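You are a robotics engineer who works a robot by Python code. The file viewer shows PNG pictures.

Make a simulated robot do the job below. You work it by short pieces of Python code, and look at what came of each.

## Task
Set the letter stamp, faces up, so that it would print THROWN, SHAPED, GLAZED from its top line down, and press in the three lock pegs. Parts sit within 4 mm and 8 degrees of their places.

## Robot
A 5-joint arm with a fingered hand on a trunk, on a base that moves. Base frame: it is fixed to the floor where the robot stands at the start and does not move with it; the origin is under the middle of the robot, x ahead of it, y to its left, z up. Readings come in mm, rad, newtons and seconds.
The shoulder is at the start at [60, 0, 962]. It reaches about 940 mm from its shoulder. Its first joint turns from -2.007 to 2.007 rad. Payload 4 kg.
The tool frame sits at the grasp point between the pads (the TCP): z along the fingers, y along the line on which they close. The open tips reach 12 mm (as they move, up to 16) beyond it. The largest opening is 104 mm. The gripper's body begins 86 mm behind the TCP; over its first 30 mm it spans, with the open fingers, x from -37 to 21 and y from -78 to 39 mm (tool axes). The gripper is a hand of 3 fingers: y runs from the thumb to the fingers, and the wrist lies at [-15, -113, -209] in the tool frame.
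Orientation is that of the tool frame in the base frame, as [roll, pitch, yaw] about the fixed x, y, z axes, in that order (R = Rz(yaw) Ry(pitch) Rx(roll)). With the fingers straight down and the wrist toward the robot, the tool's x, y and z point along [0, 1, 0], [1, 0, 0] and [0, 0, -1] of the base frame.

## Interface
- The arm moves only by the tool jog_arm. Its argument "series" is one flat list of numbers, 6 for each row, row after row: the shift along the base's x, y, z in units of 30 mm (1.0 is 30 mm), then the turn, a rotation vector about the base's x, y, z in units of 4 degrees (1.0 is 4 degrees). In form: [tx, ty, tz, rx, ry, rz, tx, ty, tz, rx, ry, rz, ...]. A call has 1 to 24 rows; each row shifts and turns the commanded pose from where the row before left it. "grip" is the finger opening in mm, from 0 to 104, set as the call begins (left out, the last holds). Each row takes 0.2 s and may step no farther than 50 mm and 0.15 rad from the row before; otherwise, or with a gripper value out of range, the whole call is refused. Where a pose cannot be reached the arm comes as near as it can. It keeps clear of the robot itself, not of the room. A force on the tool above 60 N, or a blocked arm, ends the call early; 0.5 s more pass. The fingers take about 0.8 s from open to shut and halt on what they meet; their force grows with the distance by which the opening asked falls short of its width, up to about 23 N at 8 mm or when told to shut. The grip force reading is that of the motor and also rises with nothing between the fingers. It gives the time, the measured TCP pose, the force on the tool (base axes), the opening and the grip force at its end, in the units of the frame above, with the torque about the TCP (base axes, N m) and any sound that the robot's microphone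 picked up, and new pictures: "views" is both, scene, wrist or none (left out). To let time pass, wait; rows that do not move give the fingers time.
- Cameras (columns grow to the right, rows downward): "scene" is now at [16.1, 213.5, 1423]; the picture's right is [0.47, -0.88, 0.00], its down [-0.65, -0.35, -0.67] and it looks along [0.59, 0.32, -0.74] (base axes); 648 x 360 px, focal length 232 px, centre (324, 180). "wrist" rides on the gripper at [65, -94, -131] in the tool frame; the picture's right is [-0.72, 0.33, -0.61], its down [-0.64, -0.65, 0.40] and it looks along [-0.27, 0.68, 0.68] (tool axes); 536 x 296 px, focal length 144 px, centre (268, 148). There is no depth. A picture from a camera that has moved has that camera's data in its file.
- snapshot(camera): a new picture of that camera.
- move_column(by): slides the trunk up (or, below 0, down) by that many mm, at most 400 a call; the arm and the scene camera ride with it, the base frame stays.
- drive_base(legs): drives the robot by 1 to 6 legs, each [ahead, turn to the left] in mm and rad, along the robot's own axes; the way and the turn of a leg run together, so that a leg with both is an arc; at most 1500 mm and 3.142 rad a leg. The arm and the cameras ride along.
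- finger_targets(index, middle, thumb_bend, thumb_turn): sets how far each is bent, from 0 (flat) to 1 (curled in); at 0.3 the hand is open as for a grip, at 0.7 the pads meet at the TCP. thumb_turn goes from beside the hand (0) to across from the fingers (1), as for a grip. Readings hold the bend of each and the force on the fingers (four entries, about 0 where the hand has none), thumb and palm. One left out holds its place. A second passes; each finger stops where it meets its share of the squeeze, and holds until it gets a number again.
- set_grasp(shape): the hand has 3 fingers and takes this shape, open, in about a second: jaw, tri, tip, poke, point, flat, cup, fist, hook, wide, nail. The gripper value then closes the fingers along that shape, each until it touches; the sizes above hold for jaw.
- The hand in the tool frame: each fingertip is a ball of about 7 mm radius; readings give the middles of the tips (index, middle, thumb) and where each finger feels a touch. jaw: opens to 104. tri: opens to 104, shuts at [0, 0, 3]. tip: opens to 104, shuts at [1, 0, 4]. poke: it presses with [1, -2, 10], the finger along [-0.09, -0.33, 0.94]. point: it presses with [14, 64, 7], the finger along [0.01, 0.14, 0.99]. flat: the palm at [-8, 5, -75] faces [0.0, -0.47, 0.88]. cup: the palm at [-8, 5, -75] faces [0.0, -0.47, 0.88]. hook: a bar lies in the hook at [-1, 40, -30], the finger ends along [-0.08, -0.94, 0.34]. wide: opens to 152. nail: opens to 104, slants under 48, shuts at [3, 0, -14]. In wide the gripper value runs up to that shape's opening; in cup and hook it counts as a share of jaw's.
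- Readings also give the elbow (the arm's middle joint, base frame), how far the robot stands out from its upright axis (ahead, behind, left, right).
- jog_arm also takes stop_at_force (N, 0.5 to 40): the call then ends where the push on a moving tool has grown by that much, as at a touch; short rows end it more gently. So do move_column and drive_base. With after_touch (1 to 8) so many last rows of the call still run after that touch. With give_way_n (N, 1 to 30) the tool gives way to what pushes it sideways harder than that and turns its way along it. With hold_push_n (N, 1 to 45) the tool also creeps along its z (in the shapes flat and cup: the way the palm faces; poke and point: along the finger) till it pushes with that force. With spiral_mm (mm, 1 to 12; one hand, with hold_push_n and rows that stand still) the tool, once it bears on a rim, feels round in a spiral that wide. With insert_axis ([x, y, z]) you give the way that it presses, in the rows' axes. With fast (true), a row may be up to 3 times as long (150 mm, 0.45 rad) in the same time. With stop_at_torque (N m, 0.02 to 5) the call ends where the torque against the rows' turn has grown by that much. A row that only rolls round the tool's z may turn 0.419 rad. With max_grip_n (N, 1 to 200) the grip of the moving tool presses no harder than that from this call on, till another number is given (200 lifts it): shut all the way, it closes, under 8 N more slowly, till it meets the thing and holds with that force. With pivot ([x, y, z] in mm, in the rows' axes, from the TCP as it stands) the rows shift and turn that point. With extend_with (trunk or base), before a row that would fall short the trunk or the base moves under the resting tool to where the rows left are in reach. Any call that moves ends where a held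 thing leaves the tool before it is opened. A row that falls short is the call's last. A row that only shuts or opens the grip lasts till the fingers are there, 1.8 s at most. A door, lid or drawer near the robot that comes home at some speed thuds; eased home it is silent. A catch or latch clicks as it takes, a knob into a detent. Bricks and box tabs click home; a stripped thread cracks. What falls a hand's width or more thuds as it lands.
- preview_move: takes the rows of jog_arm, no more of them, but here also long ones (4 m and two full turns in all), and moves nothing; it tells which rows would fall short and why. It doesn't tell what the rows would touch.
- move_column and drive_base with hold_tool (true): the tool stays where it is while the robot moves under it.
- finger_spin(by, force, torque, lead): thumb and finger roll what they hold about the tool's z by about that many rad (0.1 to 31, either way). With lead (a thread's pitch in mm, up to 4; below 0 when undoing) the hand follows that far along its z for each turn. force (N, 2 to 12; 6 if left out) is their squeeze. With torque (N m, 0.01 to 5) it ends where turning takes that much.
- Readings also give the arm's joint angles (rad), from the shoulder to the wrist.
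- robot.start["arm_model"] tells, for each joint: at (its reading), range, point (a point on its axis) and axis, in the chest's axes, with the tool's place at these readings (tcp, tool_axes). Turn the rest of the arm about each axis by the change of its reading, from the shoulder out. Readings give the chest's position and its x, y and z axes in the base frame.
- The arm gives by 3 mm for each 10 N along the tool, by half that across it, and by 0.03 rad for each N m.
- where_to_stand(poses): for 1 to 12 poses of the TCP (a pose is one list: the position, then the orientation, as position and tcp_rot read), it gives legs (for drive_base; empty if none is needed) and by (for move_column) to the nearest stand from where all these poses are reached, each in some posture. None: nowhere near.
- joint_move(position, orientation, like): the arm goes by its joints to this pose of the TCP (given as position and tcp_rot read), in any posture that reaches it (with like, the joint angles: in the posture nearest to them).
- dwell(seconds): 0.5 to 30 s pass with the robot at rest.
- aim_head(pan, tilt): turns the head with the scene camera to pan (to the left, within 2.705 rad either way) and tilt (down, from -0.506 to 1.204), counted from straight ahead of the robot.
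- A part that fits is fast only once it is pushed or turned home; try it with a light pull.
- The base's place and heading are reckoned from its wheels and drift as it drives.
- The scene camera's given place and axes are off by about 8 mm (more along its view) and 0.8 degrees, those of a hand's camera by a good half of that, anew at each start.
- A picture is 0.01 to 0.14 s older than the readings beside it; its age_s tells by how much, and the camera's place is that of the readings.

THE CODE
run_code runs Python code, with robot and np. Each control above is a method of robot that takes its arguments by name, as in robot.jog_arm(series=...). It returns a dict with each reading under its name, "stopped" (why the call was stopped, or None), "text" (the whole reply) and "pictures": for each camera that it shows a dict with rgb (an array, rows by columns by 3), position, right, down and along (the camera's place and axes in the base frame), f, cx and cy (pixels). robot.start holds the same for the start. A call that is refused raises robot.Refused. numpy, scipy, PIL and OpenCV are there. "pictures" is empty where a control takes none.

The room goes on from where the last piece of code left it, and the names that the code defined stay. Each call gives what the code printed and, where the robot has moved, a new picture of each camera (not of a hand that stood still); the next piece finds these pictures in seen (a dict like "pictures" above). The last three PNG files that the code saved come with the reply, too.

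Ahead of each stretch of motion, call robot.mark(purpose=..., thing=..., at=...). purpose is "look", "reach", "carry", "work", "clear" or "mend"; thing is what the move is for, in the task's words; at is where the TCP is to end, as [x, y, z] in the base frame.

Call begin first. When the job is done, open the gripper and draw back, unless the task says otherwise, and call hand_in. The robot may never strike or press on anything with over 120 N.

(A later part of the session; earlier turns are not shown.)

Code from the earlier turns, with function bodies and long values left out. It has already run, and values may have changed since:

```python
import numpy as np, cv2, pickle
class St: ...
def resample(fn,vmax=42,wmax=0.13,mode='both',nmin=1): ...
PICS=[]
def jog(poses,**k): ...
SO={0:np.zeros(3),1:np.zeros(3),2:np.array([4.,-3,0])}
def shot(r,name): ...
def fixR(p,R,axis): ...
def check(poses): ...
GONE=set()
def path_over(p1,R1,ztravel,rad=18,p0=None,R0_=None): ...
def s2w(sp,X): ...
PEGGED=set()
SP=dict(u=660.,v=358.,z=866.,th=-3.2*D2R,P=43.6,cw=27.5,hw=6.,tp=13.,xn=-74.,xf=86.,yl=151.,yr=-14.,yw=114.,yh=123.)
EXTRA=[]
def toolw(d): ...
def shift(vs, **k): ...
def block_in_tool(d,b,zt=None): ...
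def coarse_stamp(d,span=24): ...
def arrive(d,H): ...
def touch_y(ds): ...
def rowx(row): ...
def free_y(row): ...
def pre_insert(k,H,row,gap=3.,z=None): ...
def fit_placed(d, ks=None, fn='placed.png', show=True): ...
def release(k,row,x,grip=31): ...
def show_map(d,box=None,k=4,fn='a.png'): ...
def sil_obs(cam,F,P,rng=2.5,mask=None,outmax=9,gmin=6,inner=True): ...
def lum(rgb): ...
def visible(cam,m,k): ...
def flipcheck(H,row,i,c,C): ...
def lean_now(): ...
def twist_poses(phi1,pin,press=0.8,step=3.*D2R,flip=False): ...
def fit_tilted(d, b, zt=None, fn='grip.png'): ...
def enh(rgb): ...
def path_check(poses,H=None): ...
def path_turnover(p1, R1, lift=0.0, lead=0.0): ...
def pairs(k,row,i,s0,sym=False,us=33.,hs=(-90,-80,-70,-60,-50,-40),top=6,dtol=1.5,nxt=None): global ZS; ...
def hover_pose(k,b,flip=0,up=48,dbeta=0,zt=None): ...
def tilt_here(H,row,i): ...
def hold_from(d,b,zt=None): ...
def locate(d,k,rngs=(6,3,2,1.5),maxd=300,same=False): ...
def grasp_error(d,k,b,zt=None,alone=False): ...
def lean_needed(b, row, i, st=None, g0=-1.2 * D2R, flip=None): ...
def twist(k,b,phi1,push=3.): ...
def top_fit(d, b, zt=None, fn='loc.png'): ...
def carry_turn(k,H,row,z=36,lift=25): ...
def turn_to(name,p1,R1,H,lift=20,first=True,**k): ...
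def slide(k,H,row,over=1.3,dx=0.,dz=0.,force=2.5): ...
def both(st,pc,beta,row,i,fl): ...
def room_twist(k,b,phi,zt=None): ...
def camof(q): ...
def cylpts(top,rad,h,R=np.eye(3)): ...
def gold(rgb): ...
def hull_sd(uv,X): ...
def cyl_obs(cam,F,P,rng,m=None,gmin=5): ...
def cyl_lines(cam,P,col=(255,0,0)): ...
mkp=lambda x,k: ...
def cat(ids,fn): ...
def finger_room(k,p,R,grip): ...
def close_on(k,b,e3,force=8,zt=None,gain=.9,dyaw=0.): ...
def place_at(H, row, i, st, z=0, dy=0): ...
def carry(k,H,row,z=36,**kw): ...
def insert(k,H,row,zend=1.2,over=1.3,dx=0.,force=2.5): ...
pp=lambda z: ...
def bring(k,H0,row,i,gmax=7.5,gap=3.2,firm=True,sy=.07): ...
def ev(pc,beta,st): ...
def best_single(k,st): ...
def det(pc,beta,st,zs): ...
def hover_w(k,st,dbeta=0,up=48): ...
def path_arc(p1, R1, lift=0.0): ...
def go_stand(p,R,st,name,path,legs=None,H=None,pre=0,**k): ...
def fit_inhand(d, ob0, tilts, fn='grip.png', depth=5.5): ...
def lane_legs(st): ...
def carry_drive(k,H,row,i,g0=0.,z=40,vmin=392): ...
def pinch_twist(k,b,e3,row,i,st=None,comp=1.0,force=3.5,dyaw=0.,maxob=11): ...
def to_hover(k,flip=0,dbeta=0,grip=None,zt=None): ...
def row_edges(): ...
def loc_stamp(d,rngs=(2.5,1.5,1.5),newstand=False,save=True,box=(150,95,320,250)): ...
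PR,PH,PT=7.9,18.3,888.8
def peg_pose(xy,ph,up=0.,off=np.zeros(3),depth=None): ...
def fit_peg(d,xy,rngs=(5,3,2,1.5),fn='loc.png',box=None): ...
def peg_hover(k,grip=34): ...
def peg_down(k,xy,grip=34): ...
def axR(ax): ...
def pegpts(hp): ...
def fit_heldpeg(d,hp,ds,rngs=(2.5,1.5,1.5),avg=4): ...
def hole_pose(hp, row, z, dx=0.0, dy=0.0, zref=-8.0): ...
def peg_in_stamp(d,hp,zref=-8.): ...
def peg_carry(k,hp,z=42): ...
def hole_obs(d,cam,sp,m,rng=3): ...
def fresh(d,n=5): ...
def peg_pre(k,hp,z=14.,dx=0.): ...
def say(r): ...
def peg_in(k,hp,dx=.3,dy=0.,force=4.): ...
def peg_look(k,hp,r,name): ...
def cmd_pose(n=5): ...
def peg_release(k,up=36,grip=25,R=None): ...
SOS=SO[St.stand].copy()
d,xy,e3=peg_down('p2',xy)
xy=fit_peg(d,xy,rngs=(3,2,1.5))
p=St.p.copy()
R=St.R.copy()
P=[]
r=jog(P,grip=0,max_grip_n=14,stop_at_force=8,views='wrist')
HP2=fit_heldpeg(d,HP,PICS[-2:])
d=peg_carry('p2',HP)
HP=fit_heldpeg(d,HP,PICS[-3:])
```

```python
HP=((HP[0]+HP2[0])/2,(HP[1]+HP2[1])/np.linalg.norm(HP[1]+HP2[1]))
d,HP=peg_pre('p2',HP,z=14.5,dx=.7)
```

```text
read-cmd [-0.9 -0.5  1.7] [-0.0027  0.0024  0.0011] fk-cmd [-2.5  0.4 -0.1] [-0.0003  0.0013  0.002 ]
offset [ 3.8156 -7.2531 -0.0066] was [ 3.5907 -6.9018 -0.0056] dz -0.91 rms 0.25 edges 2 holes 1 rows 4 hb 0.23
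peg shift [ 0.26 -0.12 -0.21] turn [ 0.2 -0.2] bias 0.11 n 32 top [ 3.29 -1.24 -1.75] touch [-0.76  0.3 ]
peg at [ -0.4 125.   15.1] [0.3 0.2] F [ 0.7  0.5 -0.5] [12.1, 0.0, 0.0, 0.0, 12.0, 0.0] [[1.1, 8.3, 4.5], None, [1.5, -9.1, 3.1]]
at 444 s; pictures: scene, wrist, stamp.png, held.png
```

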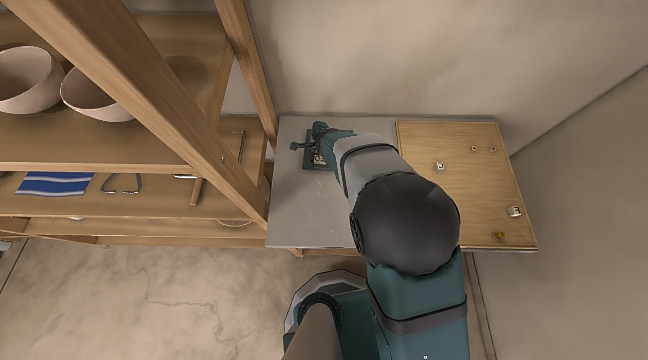

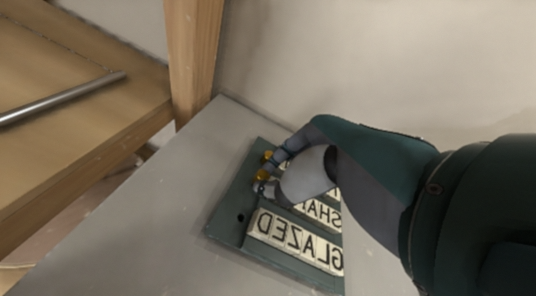

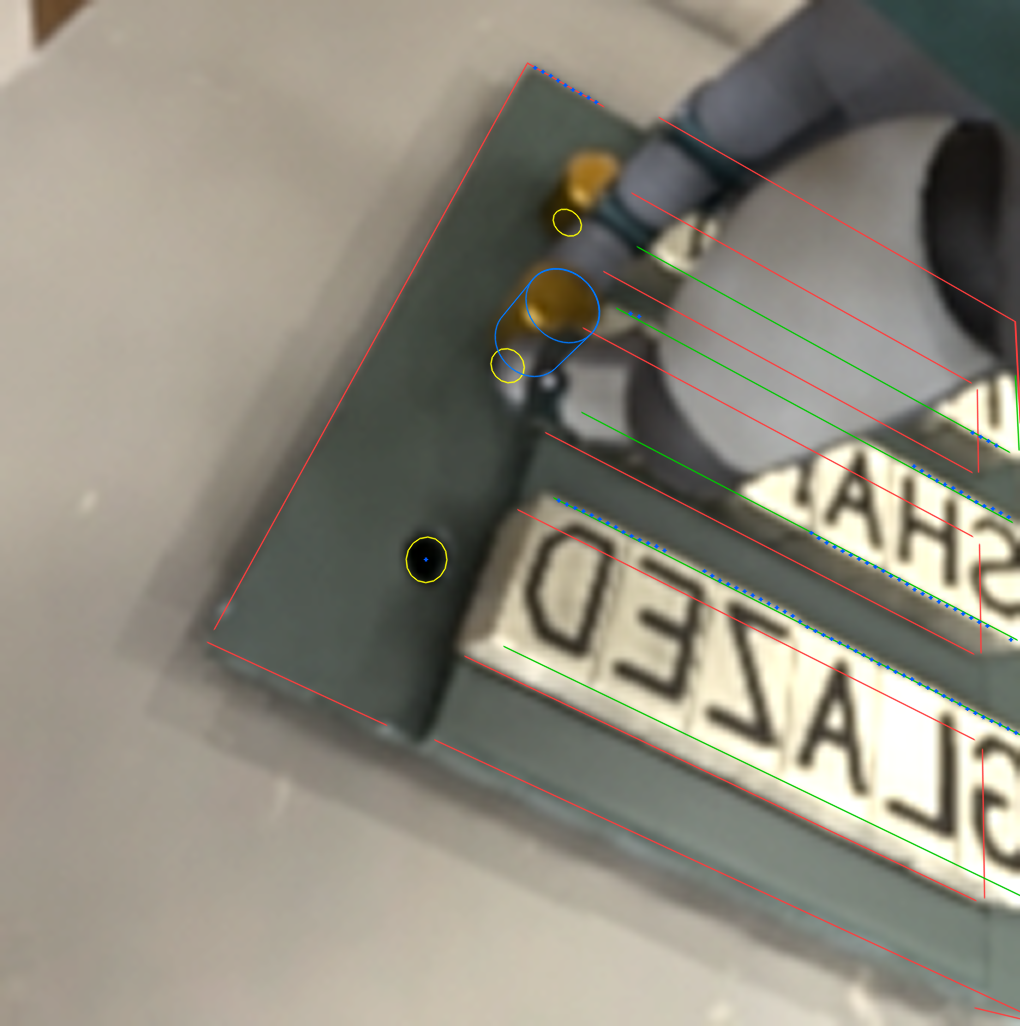

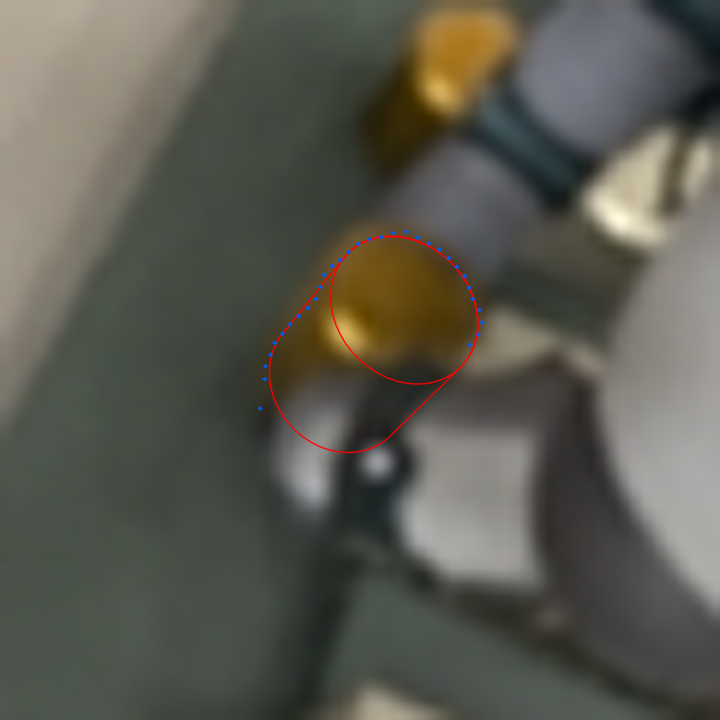

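```python
d,x=peg_in('p2',HP,dx=.7,dy=-.4)
print(d['r']['stopped'],d['r']['position'])
HPn=fit_heldpeg(d,HP,PICS[-2:],avg=4);print(peg_in_stamp(d,HPn))
```

```text
!! stopped in row 6: the force on the tool changed by as much as was asked; the commanded pose now lies on the row's line, as far along as the tool got ["stopped in row 6: the force on the tool changed by as much as was asked; the commanded pose now lies on the row's line, as far along as the tool got"]
offset [ 4.4077 -7.3311 -0.0056] was [ 3.8156 -7.2531 -0.0066] dz -0.72 rms 0.24 edges 2 holes 1 rows 3 hb 0.23
peg at [  1.1 124.2   5.3] [-0.1 -0.2] F [ 0.03 -0.54  0.3 ] M [0.04, -0.03, -0.01] [12.7, 0.0, 0.1, 0.0, 13.2, 0.1] [[2.0, 8.2, 3.9], None, [2.3, -8.8, 3.1]] ["stopped in row 6: the force on the tool changed by as much as was asked; the commanded pose now lies on the row's line, as far along as the tool got"]
stopped in row 6: the force on the tool changed by as much as was asked; the commanded pose now lies on the row's line, as far along as the tool got [435.4, 694.4, 889.5]
peg shift [ 0.65  0.44 -0.1 ] turn [0.2 0.1] bias -0.02 n 34 top [ 3.94 -0.78 -1.85] touch [-0.35  0.38]
(array([  1.55975214, 124.83489898,   5.52780905]), array([ 0.04346068, -0.35855405]))
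at 446 s; pictures: scene, wrist, stamp.png, held.png
```

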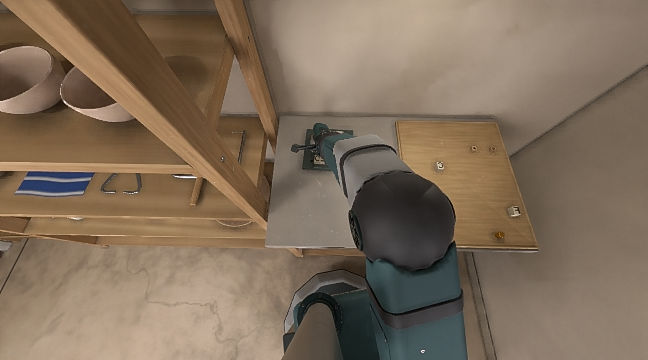

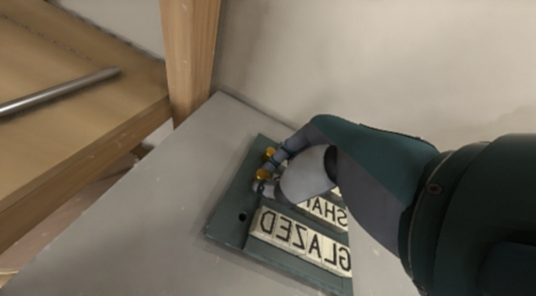

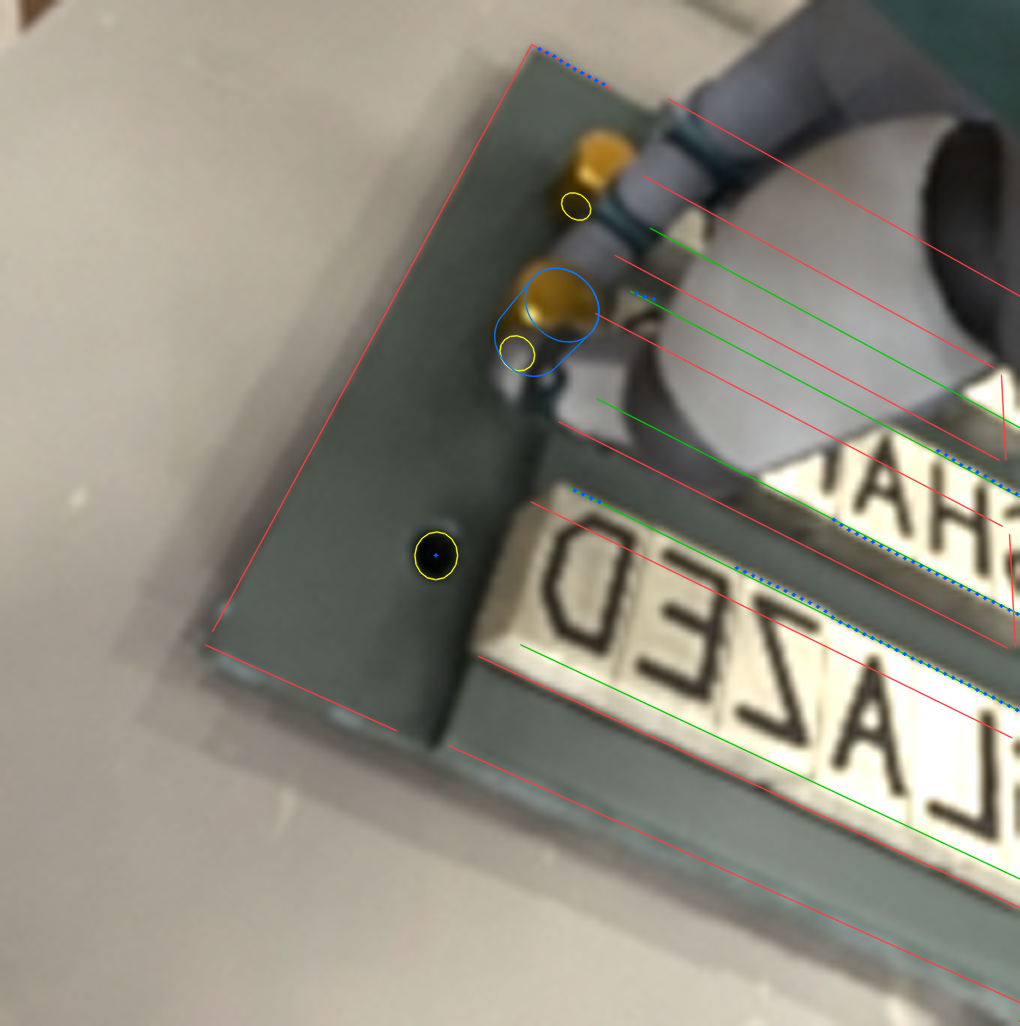

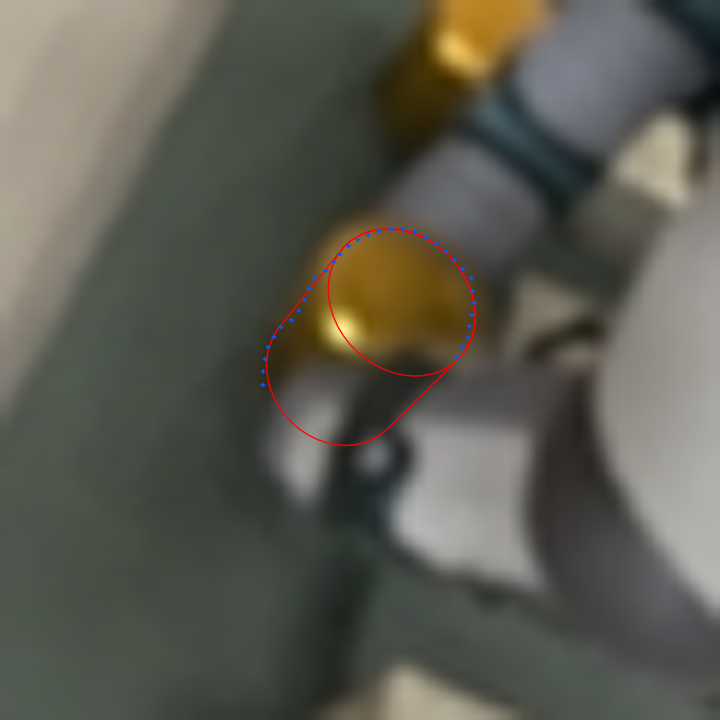

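```python
HP=HPn
def peg_press(k,hp,n=7,f=20):
    z0=St.r['position'][2]
    r=jog([(St.p.copy(),St.R.copy())]*n,hold_push_n=f,insert_axis=[0,0,-1],views='wrist')
    print('dz',round(r['position'][2]-z0,1),'F',r['wrist_force'],r['fingertips'],[l for l in r['text'].split('\n') if 'heard' in l])
    d,x=peg_look(k,hp,r,'_press')
    hp=fit_heldpeg(d,hp,PICS[-1:],rngs=(3,2,1.5),avg=5);print(peg_in_stamp(d,hp));return r,hp
r,HP=peg_press('p2',HP)
```

```text
dz -8.0 F [-0.2, -2.5, 17.5] [[0.9, 11.3, 3.5], [-8.6, -2.4, -57.8], [1.8, -14.0, 2.4]] ['heard: snap']
offset [ 4.3863 -6.9965 -0.003 ] was [ 4.4077 -7.3311 -0.0056] dz 0.12 rms 0.25 edges 2 holes 1 rows 3 hb 0.29
peg at [  1.4 125.1  -2.1] [-0.6 -0.6] F [-0.86 -1.43 10.67] M [0.08, 0.01, 0.0] [14.8, 0.1, 0.0, 0.0, 15.8, 0.0] [[2.0, 8.3, 3.9], None, [2.3, -9.4, 1.5]] ['heard: snap']
peg shift [ 0.05  0.34 -0.77] turn [ 0.1 -0.4] bias -0.02 n 31 top [ 4.03 -0.42 -2.61] touch [-0.55  0.49]
(array([  1.7024435 , 124.75398513,  -1.29419537]), array([-0.44491439, -0.1512251 ]))
at 447 s; pictures: scene, wrist, stamp.png, held.png
```

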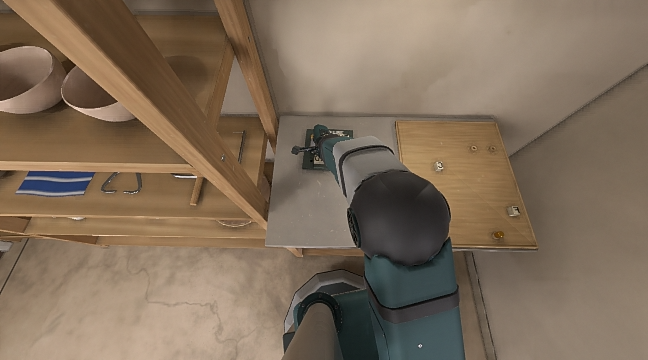

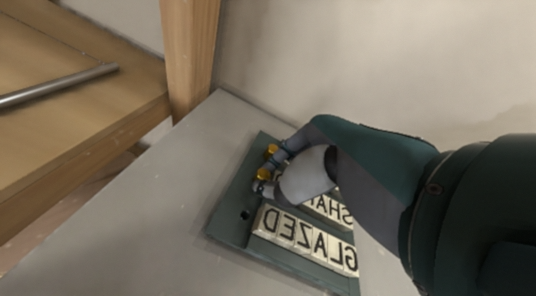

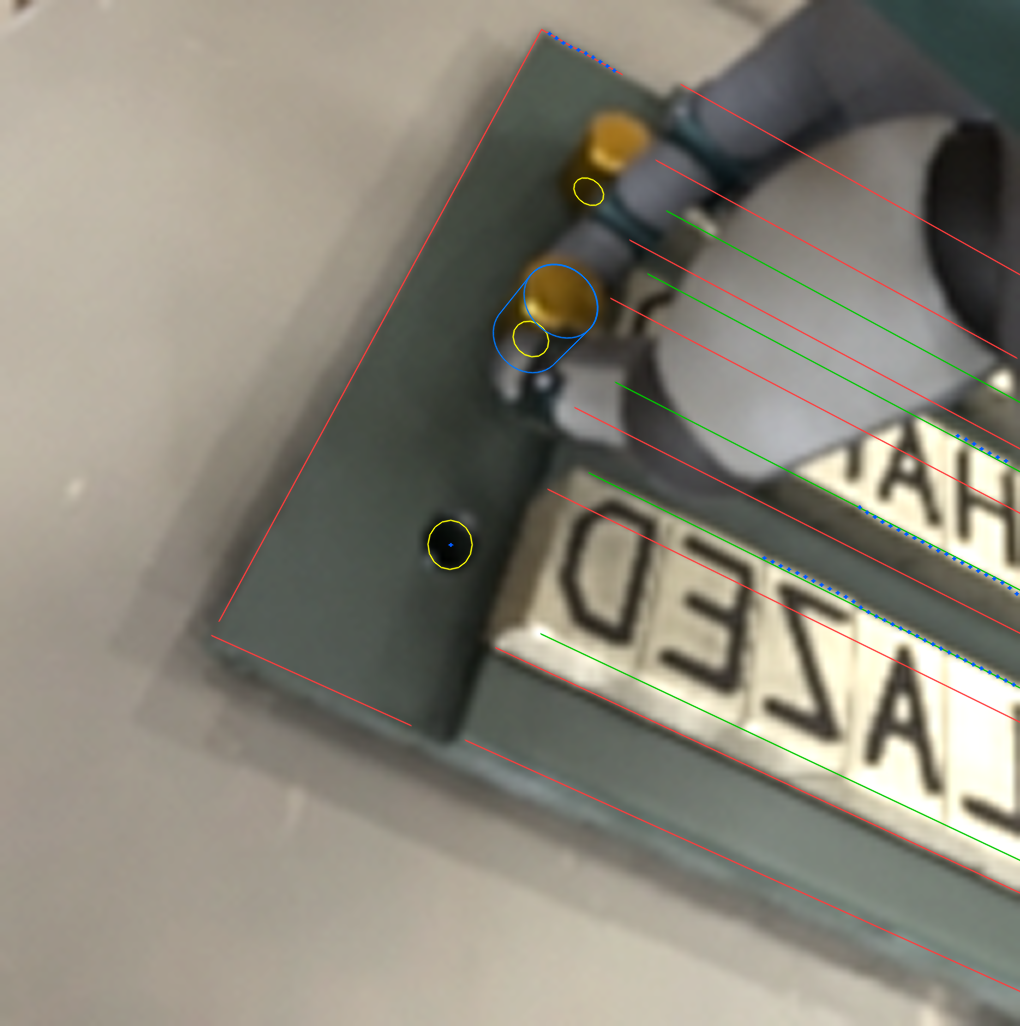

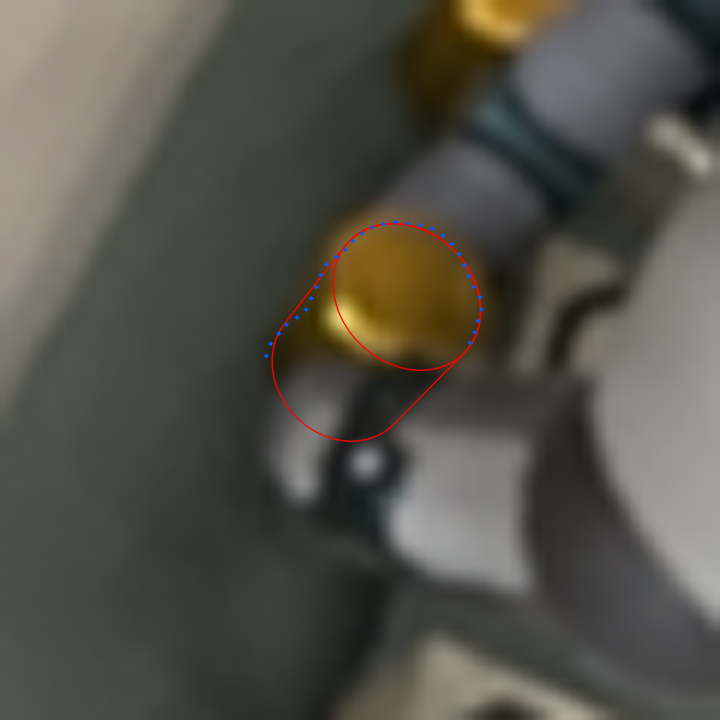

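```python
def peg_pull(k,hp,over=4.2):
    pc,_=cmd_pose();dz=St.r['position'][2]+over-pc[2];print('cmd',pc.round(1),'meas',St.r['position'],'up',round(dz,1))
    r=shift([[0,0,dz*.45],[0,0,dz*.35],[0,0,dz*.2],[0,0,0],[0,0,0]],views='wrist')
    print(r['position'],r['wrist_force'],r.get('mean force'),[l for l in r['text'].split('\n') if 'heard' in l])
    d,x=peg_look(k,hp,r,'_pull')
    hp=fit_heldpeg(d,hp,PICS[-1:],rngs=(3,2,1.5),avg=5);print(peg_in_stamp(d,hp));return r,hp
r,HP=peg_pull('p2',HP)
```

```text
cmd [435.4 694.2 871.2] meas [436.8, 693.4, 881.5] up 14.5
[435.3, 694.1, 883.9] [1.1, 0.6, -2.9] [1.23, 0.84, -2.48] []
offset [ 4.541  -7.2186 -0.0045] was [ 4.3863 -6.9965 -0.003 ] dz -0.24 rms 0.23 edges 2 holes 1 rows 3 hb 0.28
peg at [  1.2 124.5   0.7] [0.2 0.1] F [ 1.43  0.4  -2.48] M [0.01, -0.04, -0.03] [12.5, 0.0, 0.0, 0.0, 10.5, 0.0] [[2.2, 7.8, 5.3], None, [2.3, -9.3, 1.7]] []
peg shift [ 0.17 -0.84  0.14] turn [0.1 0.5] bias 0.01 n 34 top [ 4.15 -1.25 -2.48] touch [-0.75  0.49]
(array([  0.39214179, 124.95567426,   0.57843021]), array([ 0.24720831, -0.41121642]))
at 448 s; pictures: scene, wrist, stamp.png, held.png
```

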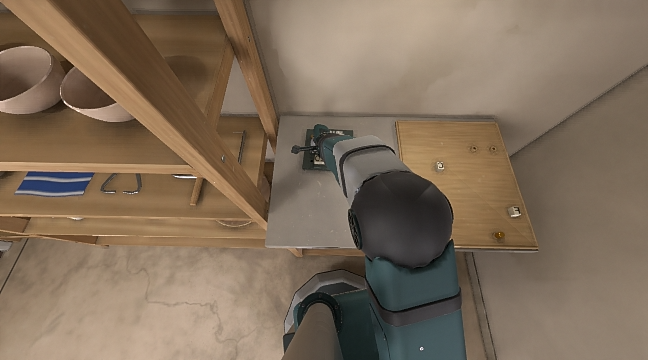

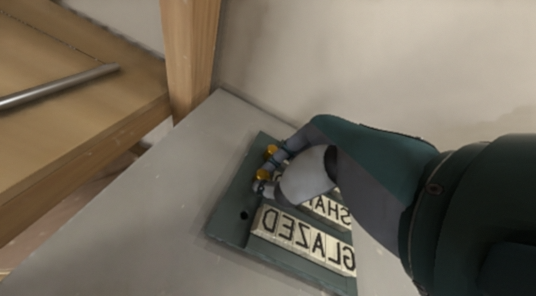

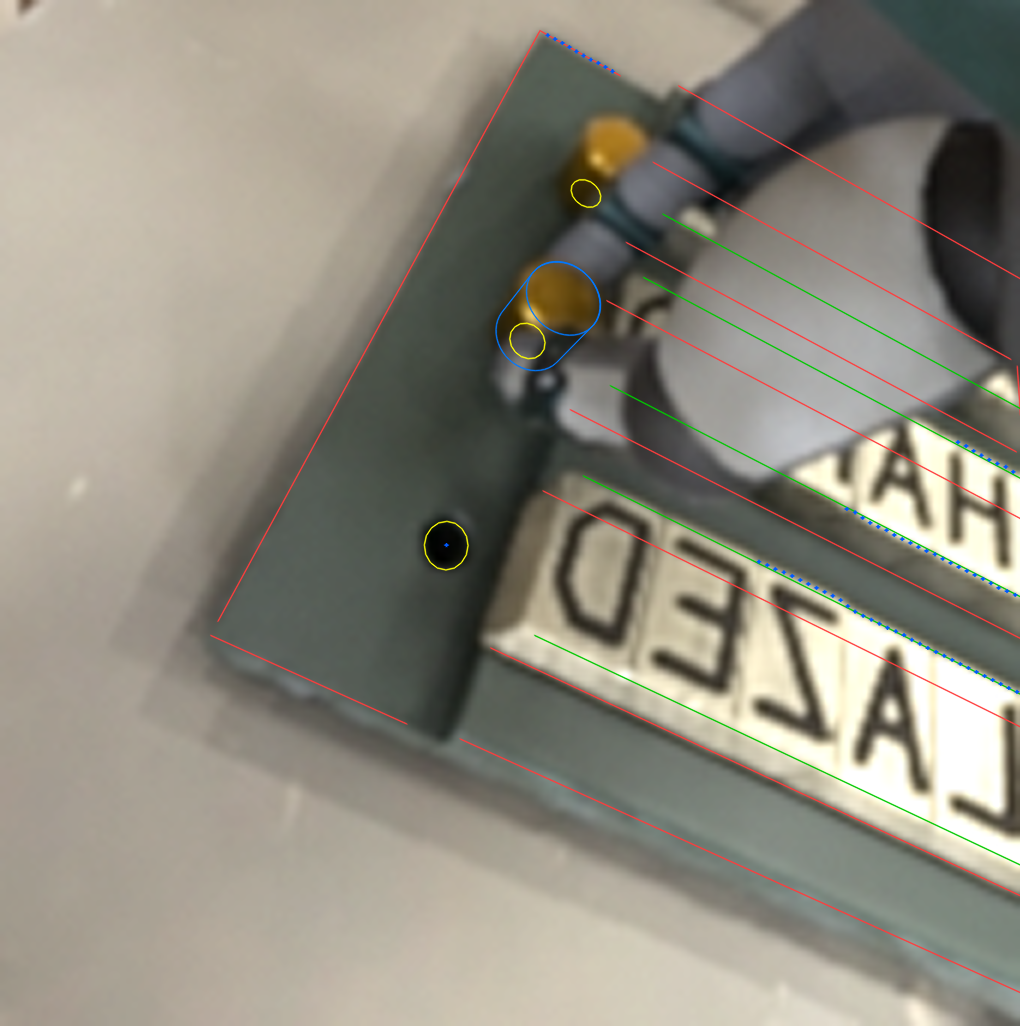

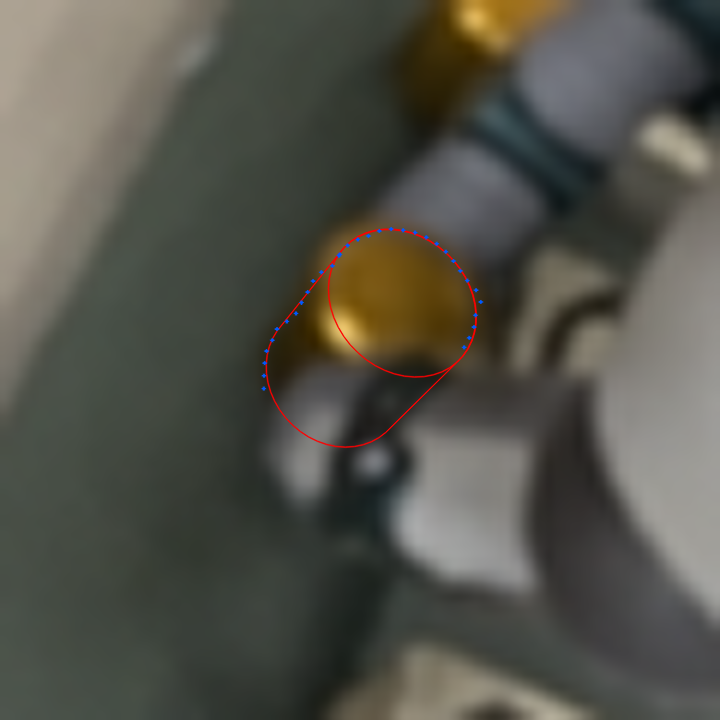

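```python
r=peg_release('p2')
EXTRA.append(cylpts(s2w(SP,[rowx(2),SP['yh'],PH]),PR,PH))
d=fresh(shot(r,'p2_left'),4);print(PEGGED)
loc_stamp(d,box=(170,125,340,296))
assert r['stopped'] is None and max(r['finger forces'])<1
SO[St.stand]=(SO[St.stand]+SOS)/2;SOS=SO[St.stand].copy()
d,xy=peg_hover('p3')
```

```text
None [436.5, 693.7, 921.4] [-0.1, 0.5, -0.3] [0.1, 0.0, 0.0, 0.1, 0.1, 0.0] []
read-cmd [ 0.9 -0.   1.6] [-0.0013  0.0006 -0.0004] fk-cmd [0.1 1.2 1.9] [ 0.0009 -0.0006  0.0007]
{0, 1}
offset [ 3.8599 -7.0407 -0.0062] was [ 4.541  -7.2186 -0.0045] dz 0.22 rms 0.26 edges 2 holes 1 rows 4 hb 0.2
rows 17 clear 79.0 lowest 917.0
read-cmd [ 0.3 -1.9 -1.1] [-0.0017  0.0043  0.0009] fk-cmd [-0.7 -1.6 -0.5] [-0.0016  0.0045  0.0015]
peg [372.8 -82.9] map [377.1 -84.6] bias 0.12 n 22 rms 0.21
at 454 s; pictures: scene, wrist, stamp.png, loc.png
```

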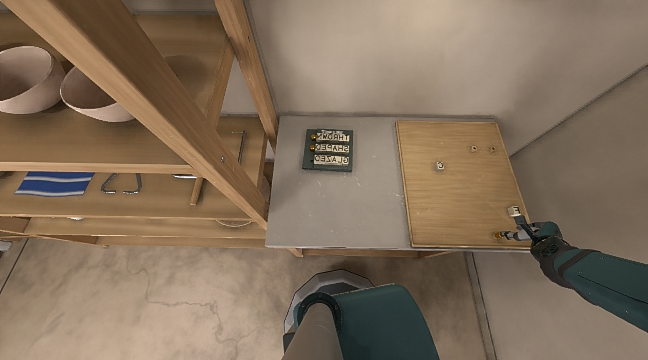

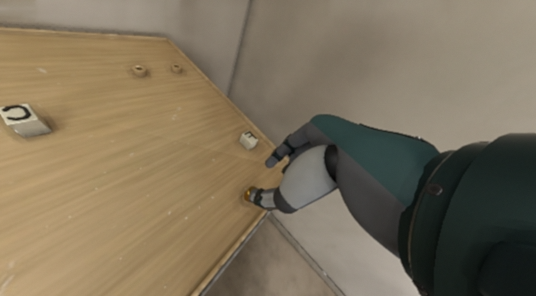

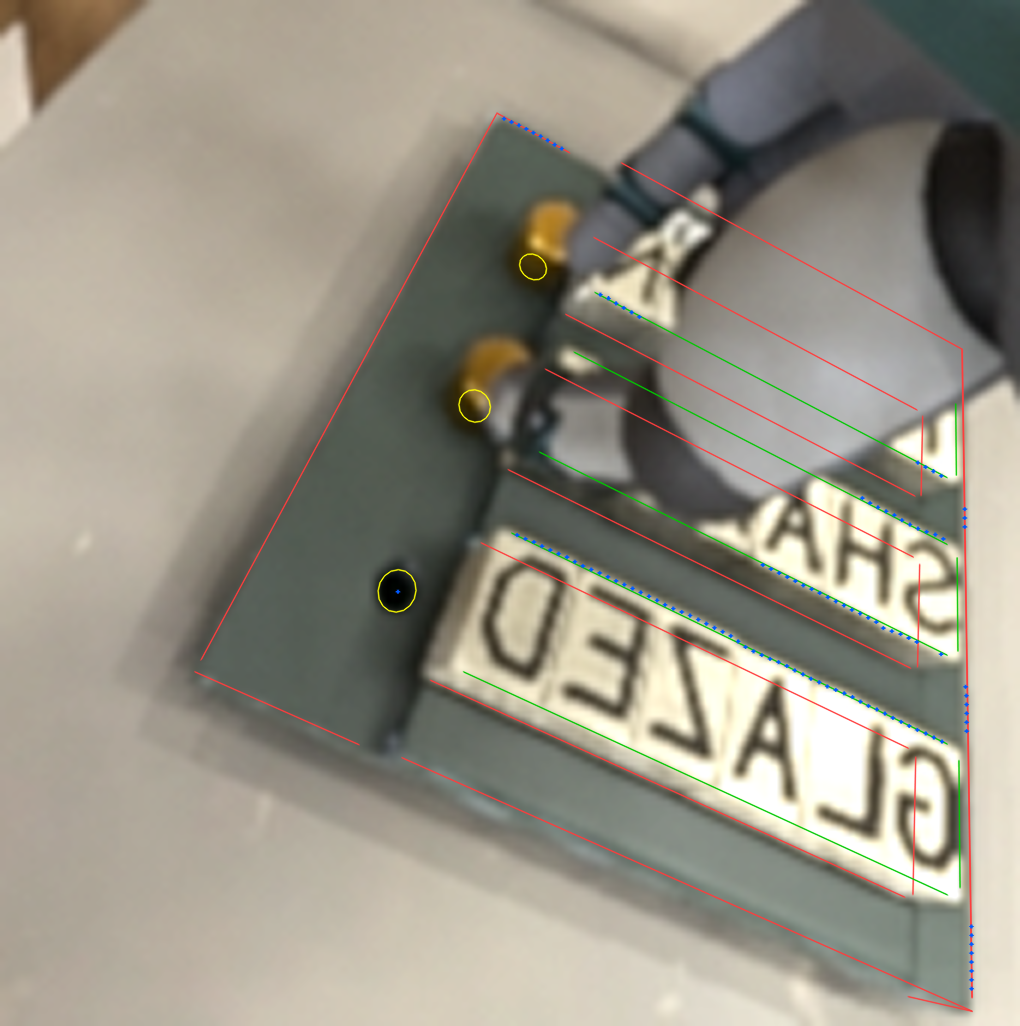

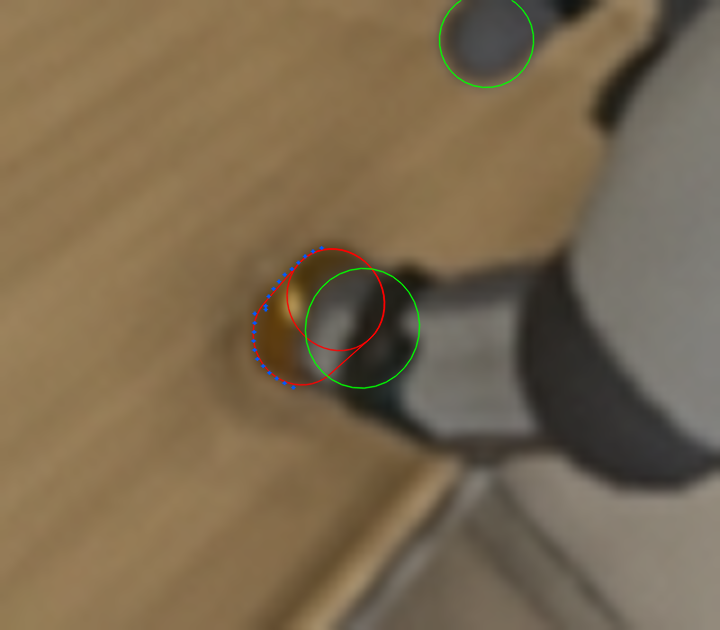

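```python
d,xy,e3=peg_down('p3',xy)
```

```text
read-cmd [-1.2  1.2 -0.2] [-0.0014 -0.0008  0.0022] fk-cmd [-2.2  1.5  1.1] [-0.0025 -0.0009  0.0024]
peg [373.  -83.4] map [372.8 -82.9] bias 0.05 n 44 rms 0.37
pinch error (along, across, up) [ 3.04 -0.02 -1.37] tips [-0.2, 23.9, 3.1] [-0.3, -24.7, 2.9] lean [ 15.5  -0.1 -48.7]
at 455 s; pictures: scene, wrist, loc.png
```

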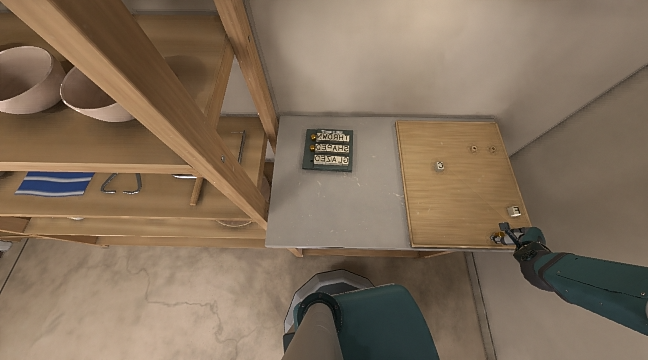

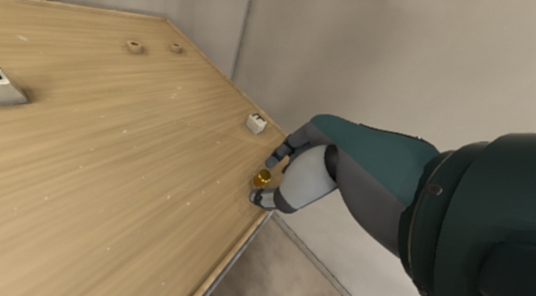

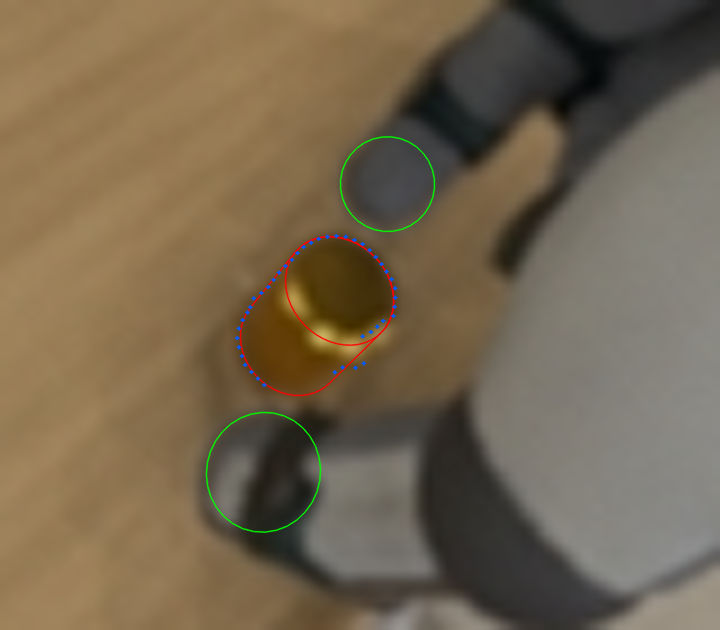

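```python
d=close_on('p3',None,e3+[0,0,-.3],force=14,gain=.9); d['dv'][2]=.5
xy=fit_peg(d,xy,rngs=(3,2,1.5))
p,R=toolw(d); HP=(R.T@(np.r_[xy,PT]-p), R.T@np.array([0,0,1.]))
print(HP, touch_y(PICS[-1:]), d['r']['fingertips'])
```

```text
t 456.6 width 11.1 forces [12.1, 0.0, 0.0, 0.0, 13.2, 0.0] touch [[0.7, 7.7, 3.9], None, [1.4, -8.7, 2.3]] F [-1.0, 0.5, -0.1]
peg [373.8 -85.3] map [373.  -83.4] bias -0.19 n 19 rms 0.27
(array([ 2.21679476,  0.20248247, -0.48139789]), array([ 0.26473751,  0.00148182, -0.96431937])) (np.float64(-0.49999999999999956), np.float64(0.49244289008980524)) [[1.6, 11.1, 3.8], [-8.0, -3.4, -54.0], [0.2, -14.1, 2.5]]
at 457 s; pictures: scene, wrist, loc.png
```

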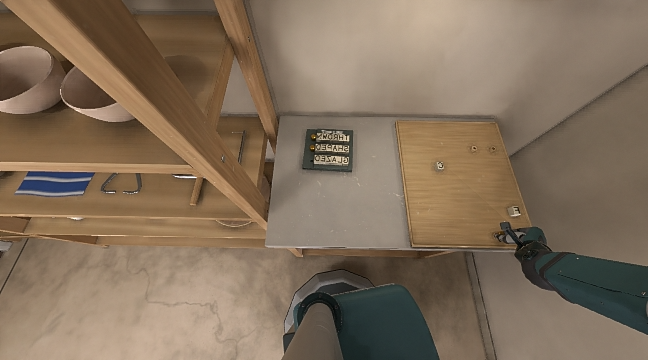

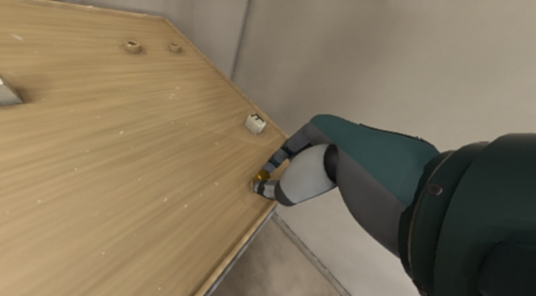

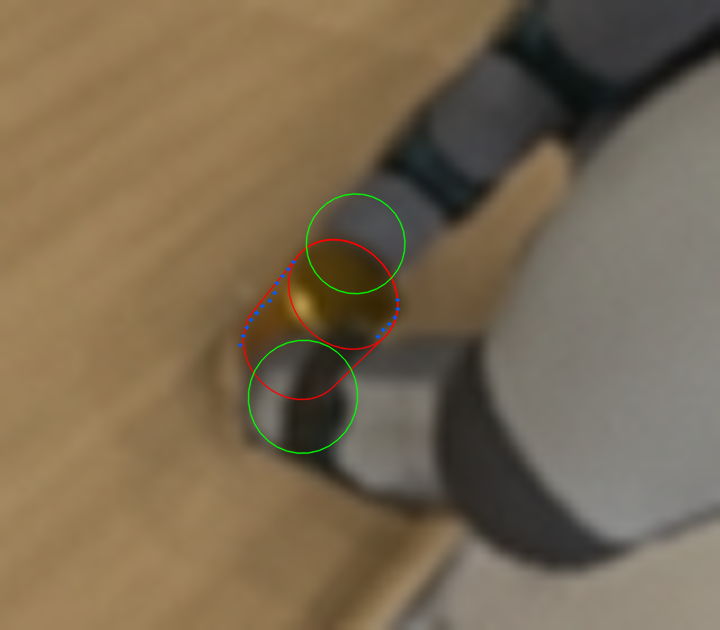

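```python
HP=(np.array([2.4,-0.9,-0.6]),HP[1])
GONE.add('p3')
robot.mark(purpose='carry',thing='lock peg',at=hole_pose(HP,3,10)[0].round().tolist())
p=St.p.copy();R=St.R.copy();P=[]
for z in(2,7,15,25):
    q=p+[0,0,z];P.append((q,fixR(q,R,R[:,1])))
assert check(P)
r=jog(P,views='wrist');print(r['stopped'],r['width'],r['finger forces'],r['touch'],r['wrist_force'],r['fingertips'],say(r))
d=shot(r,'p3_lift')
HP3=fit_heldpeg(d,HP,PICS[-2:])
p1,R1,th=hole_pose(HP3,3,42);poses=resample(path_over(p1,R1,p1[2]+5,rad=12),vmax=42);print(th,len(poses),[ (q[0][2]).round() for q in poses]);print(path_check(poses).round().T)
```

```text
None 10.8 [12.8, 0.0, 0.0, 0.0, 12.9, 0.0] [[0.7, 7.9, 3.5], None, [0.9, -9.2, 3.9]] [0.1, 0.2, -0.2] [[1.6, 11.1, 3.8], [-7.8, -2.6, -58.4], [0.2, -14.1, 2.5]] []
peg shift [ 0.37  0.25 -0.81] turn [ 0.2 -0.6] bias 0.0 n 33 top [ 2.83 -0.63 -1.39] touch [-0.57  0.38]
-2.0808821175450944 19 [np.float64(922.0), np.float64(930.0), np.float64(931.0), np.float64(931.0), np.float64(931.0), np.float64(931.0), np.float64(931.0), np.float64(931.0), np.float64(931.0), np.float64(931.0), np.float64(931.0), np.float64(931.0), np.float64(931.0), np.float64(931.0), np.float64(931.0), np.float64(931.0), np.float64(931.0), np.float64(930.0), np.float64(926.0)]
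[[343. 358. 385. 384. 366. 348. 330. 312. 293. 275. 258. 240. 210. 179.
  149. 118.  94.  79.  72.]
 [911. 920. 920. 920. 920. 920. 920. 920. 920. 920. 920. 920. 920. 920.
  920. 920. 920. 919. 915.]
 [372. 379. 391. 406. 422. 438. 454. 470. 486. 502. 518. 534. 550. 566.
  582. 598. 610. 618. 621.]
 [-84. -69. -42.  -6.  30.  66. 103. 139. 175. 211. 247. 283. 319. 355.
  391. 428. 455. 473. 481.]
 [ -0.  -1.  -1.  -1.  -1.  -1.  -1.  -1.  -1.  -1.  -1.  -1.  -1.  -1.
   -2.  -2.  -2.  -2.  -2.]
 [  1.   0.   0.   0.   0.   0.   0.   0.   0.   0.   0.   0.   0.   1.
    1.   1.   1.   1.   1.]
 [  2.   2.   2.   2.   2.   2.   2.   2.   2.   2.   2.   2.   2.   2.
    2.   2.   2.   2.   2.]
 [ -0.  -0.  -0.  -0.  -0.  -0.  -0.  -0.  -0.  -0.  -0.  -0.  -0.  -0.
   -0.  -0.  -0.  -0.  -0.]
 [  0.   0.   0.   0.   0.   0.   0.   0.   0.   0.   0.   0.   0.   0.
    0.   0.   0.   0.   0.]]
at 458 s; pictures: scene, wrist, held.png
```

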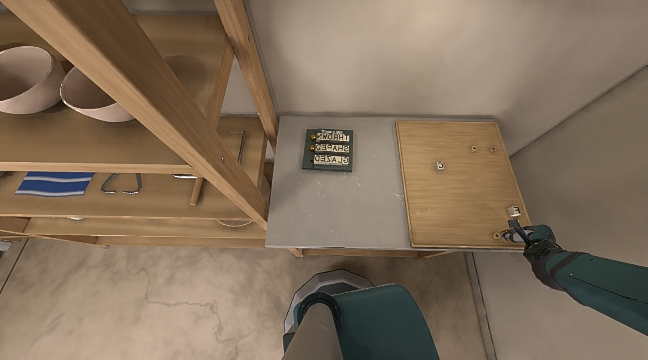

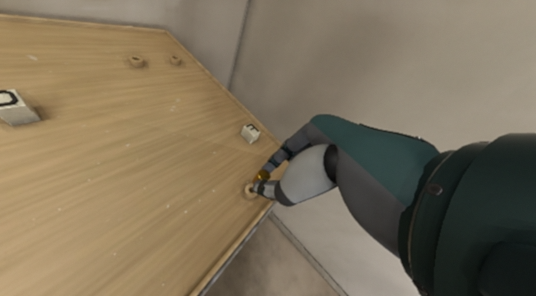

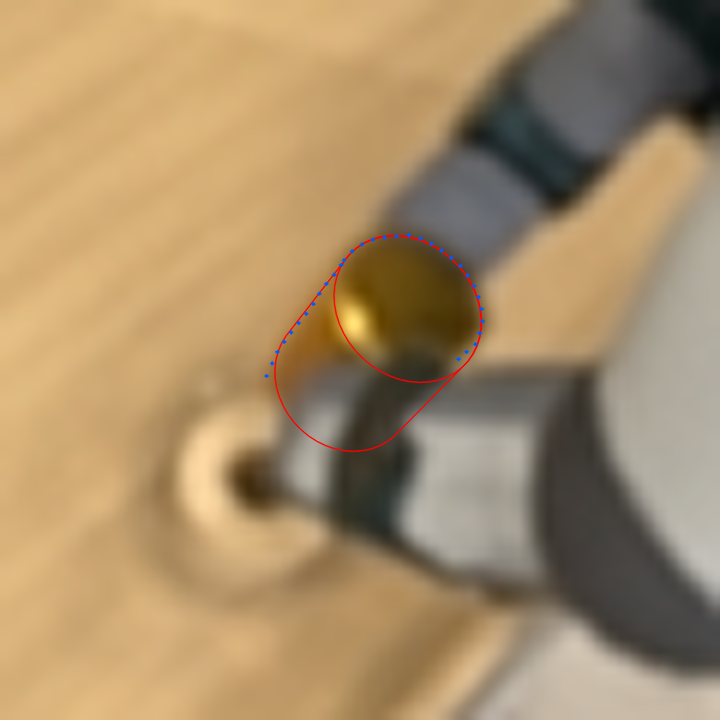

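```python
HP=HP3
SO[St.stand]=SOS.copy(); d=peg_carry('p3',HP)
print(d['r']['finger forces'],d['r']['touch'],d['r']['fingertips'])
HP=fit_heldpeg(d,HP,PICS[-3:]);print(peg_in_stamp(d,HP))
```

```text
pinch heading in the stamp -2.1
offset [ 4.8801 -6.761  -0.0033] was [ 3.8925 -6.9715 -0.0053] dz 0.22 rms 0.38 edges 3 holes 1 rows 1 hb 0.38
[12.4, 0.0, 0.0, 0.0, 12.4, 0.0] [[0.5, 7.7, 3.8], None, [2.3, -7.9, 2.7]] [[1.6, 11.1, 3.8], [-8.0, -2.0, -59.5], [0.8, -13.8, 3.2]]
peg shift [ 0.44  0.   -0.46] turn [0.1 0.2] bias -0.2 n 29 top [ 3.25 -0.61 -1.86] touch [-0.42  0.33]
(array([-43.26368976, 122.08067121,  42.11118138]), array([ 0.21390575, -0.05347112]))
at 462 s; pictures: scene, wrist, stamp.png, held.png
```

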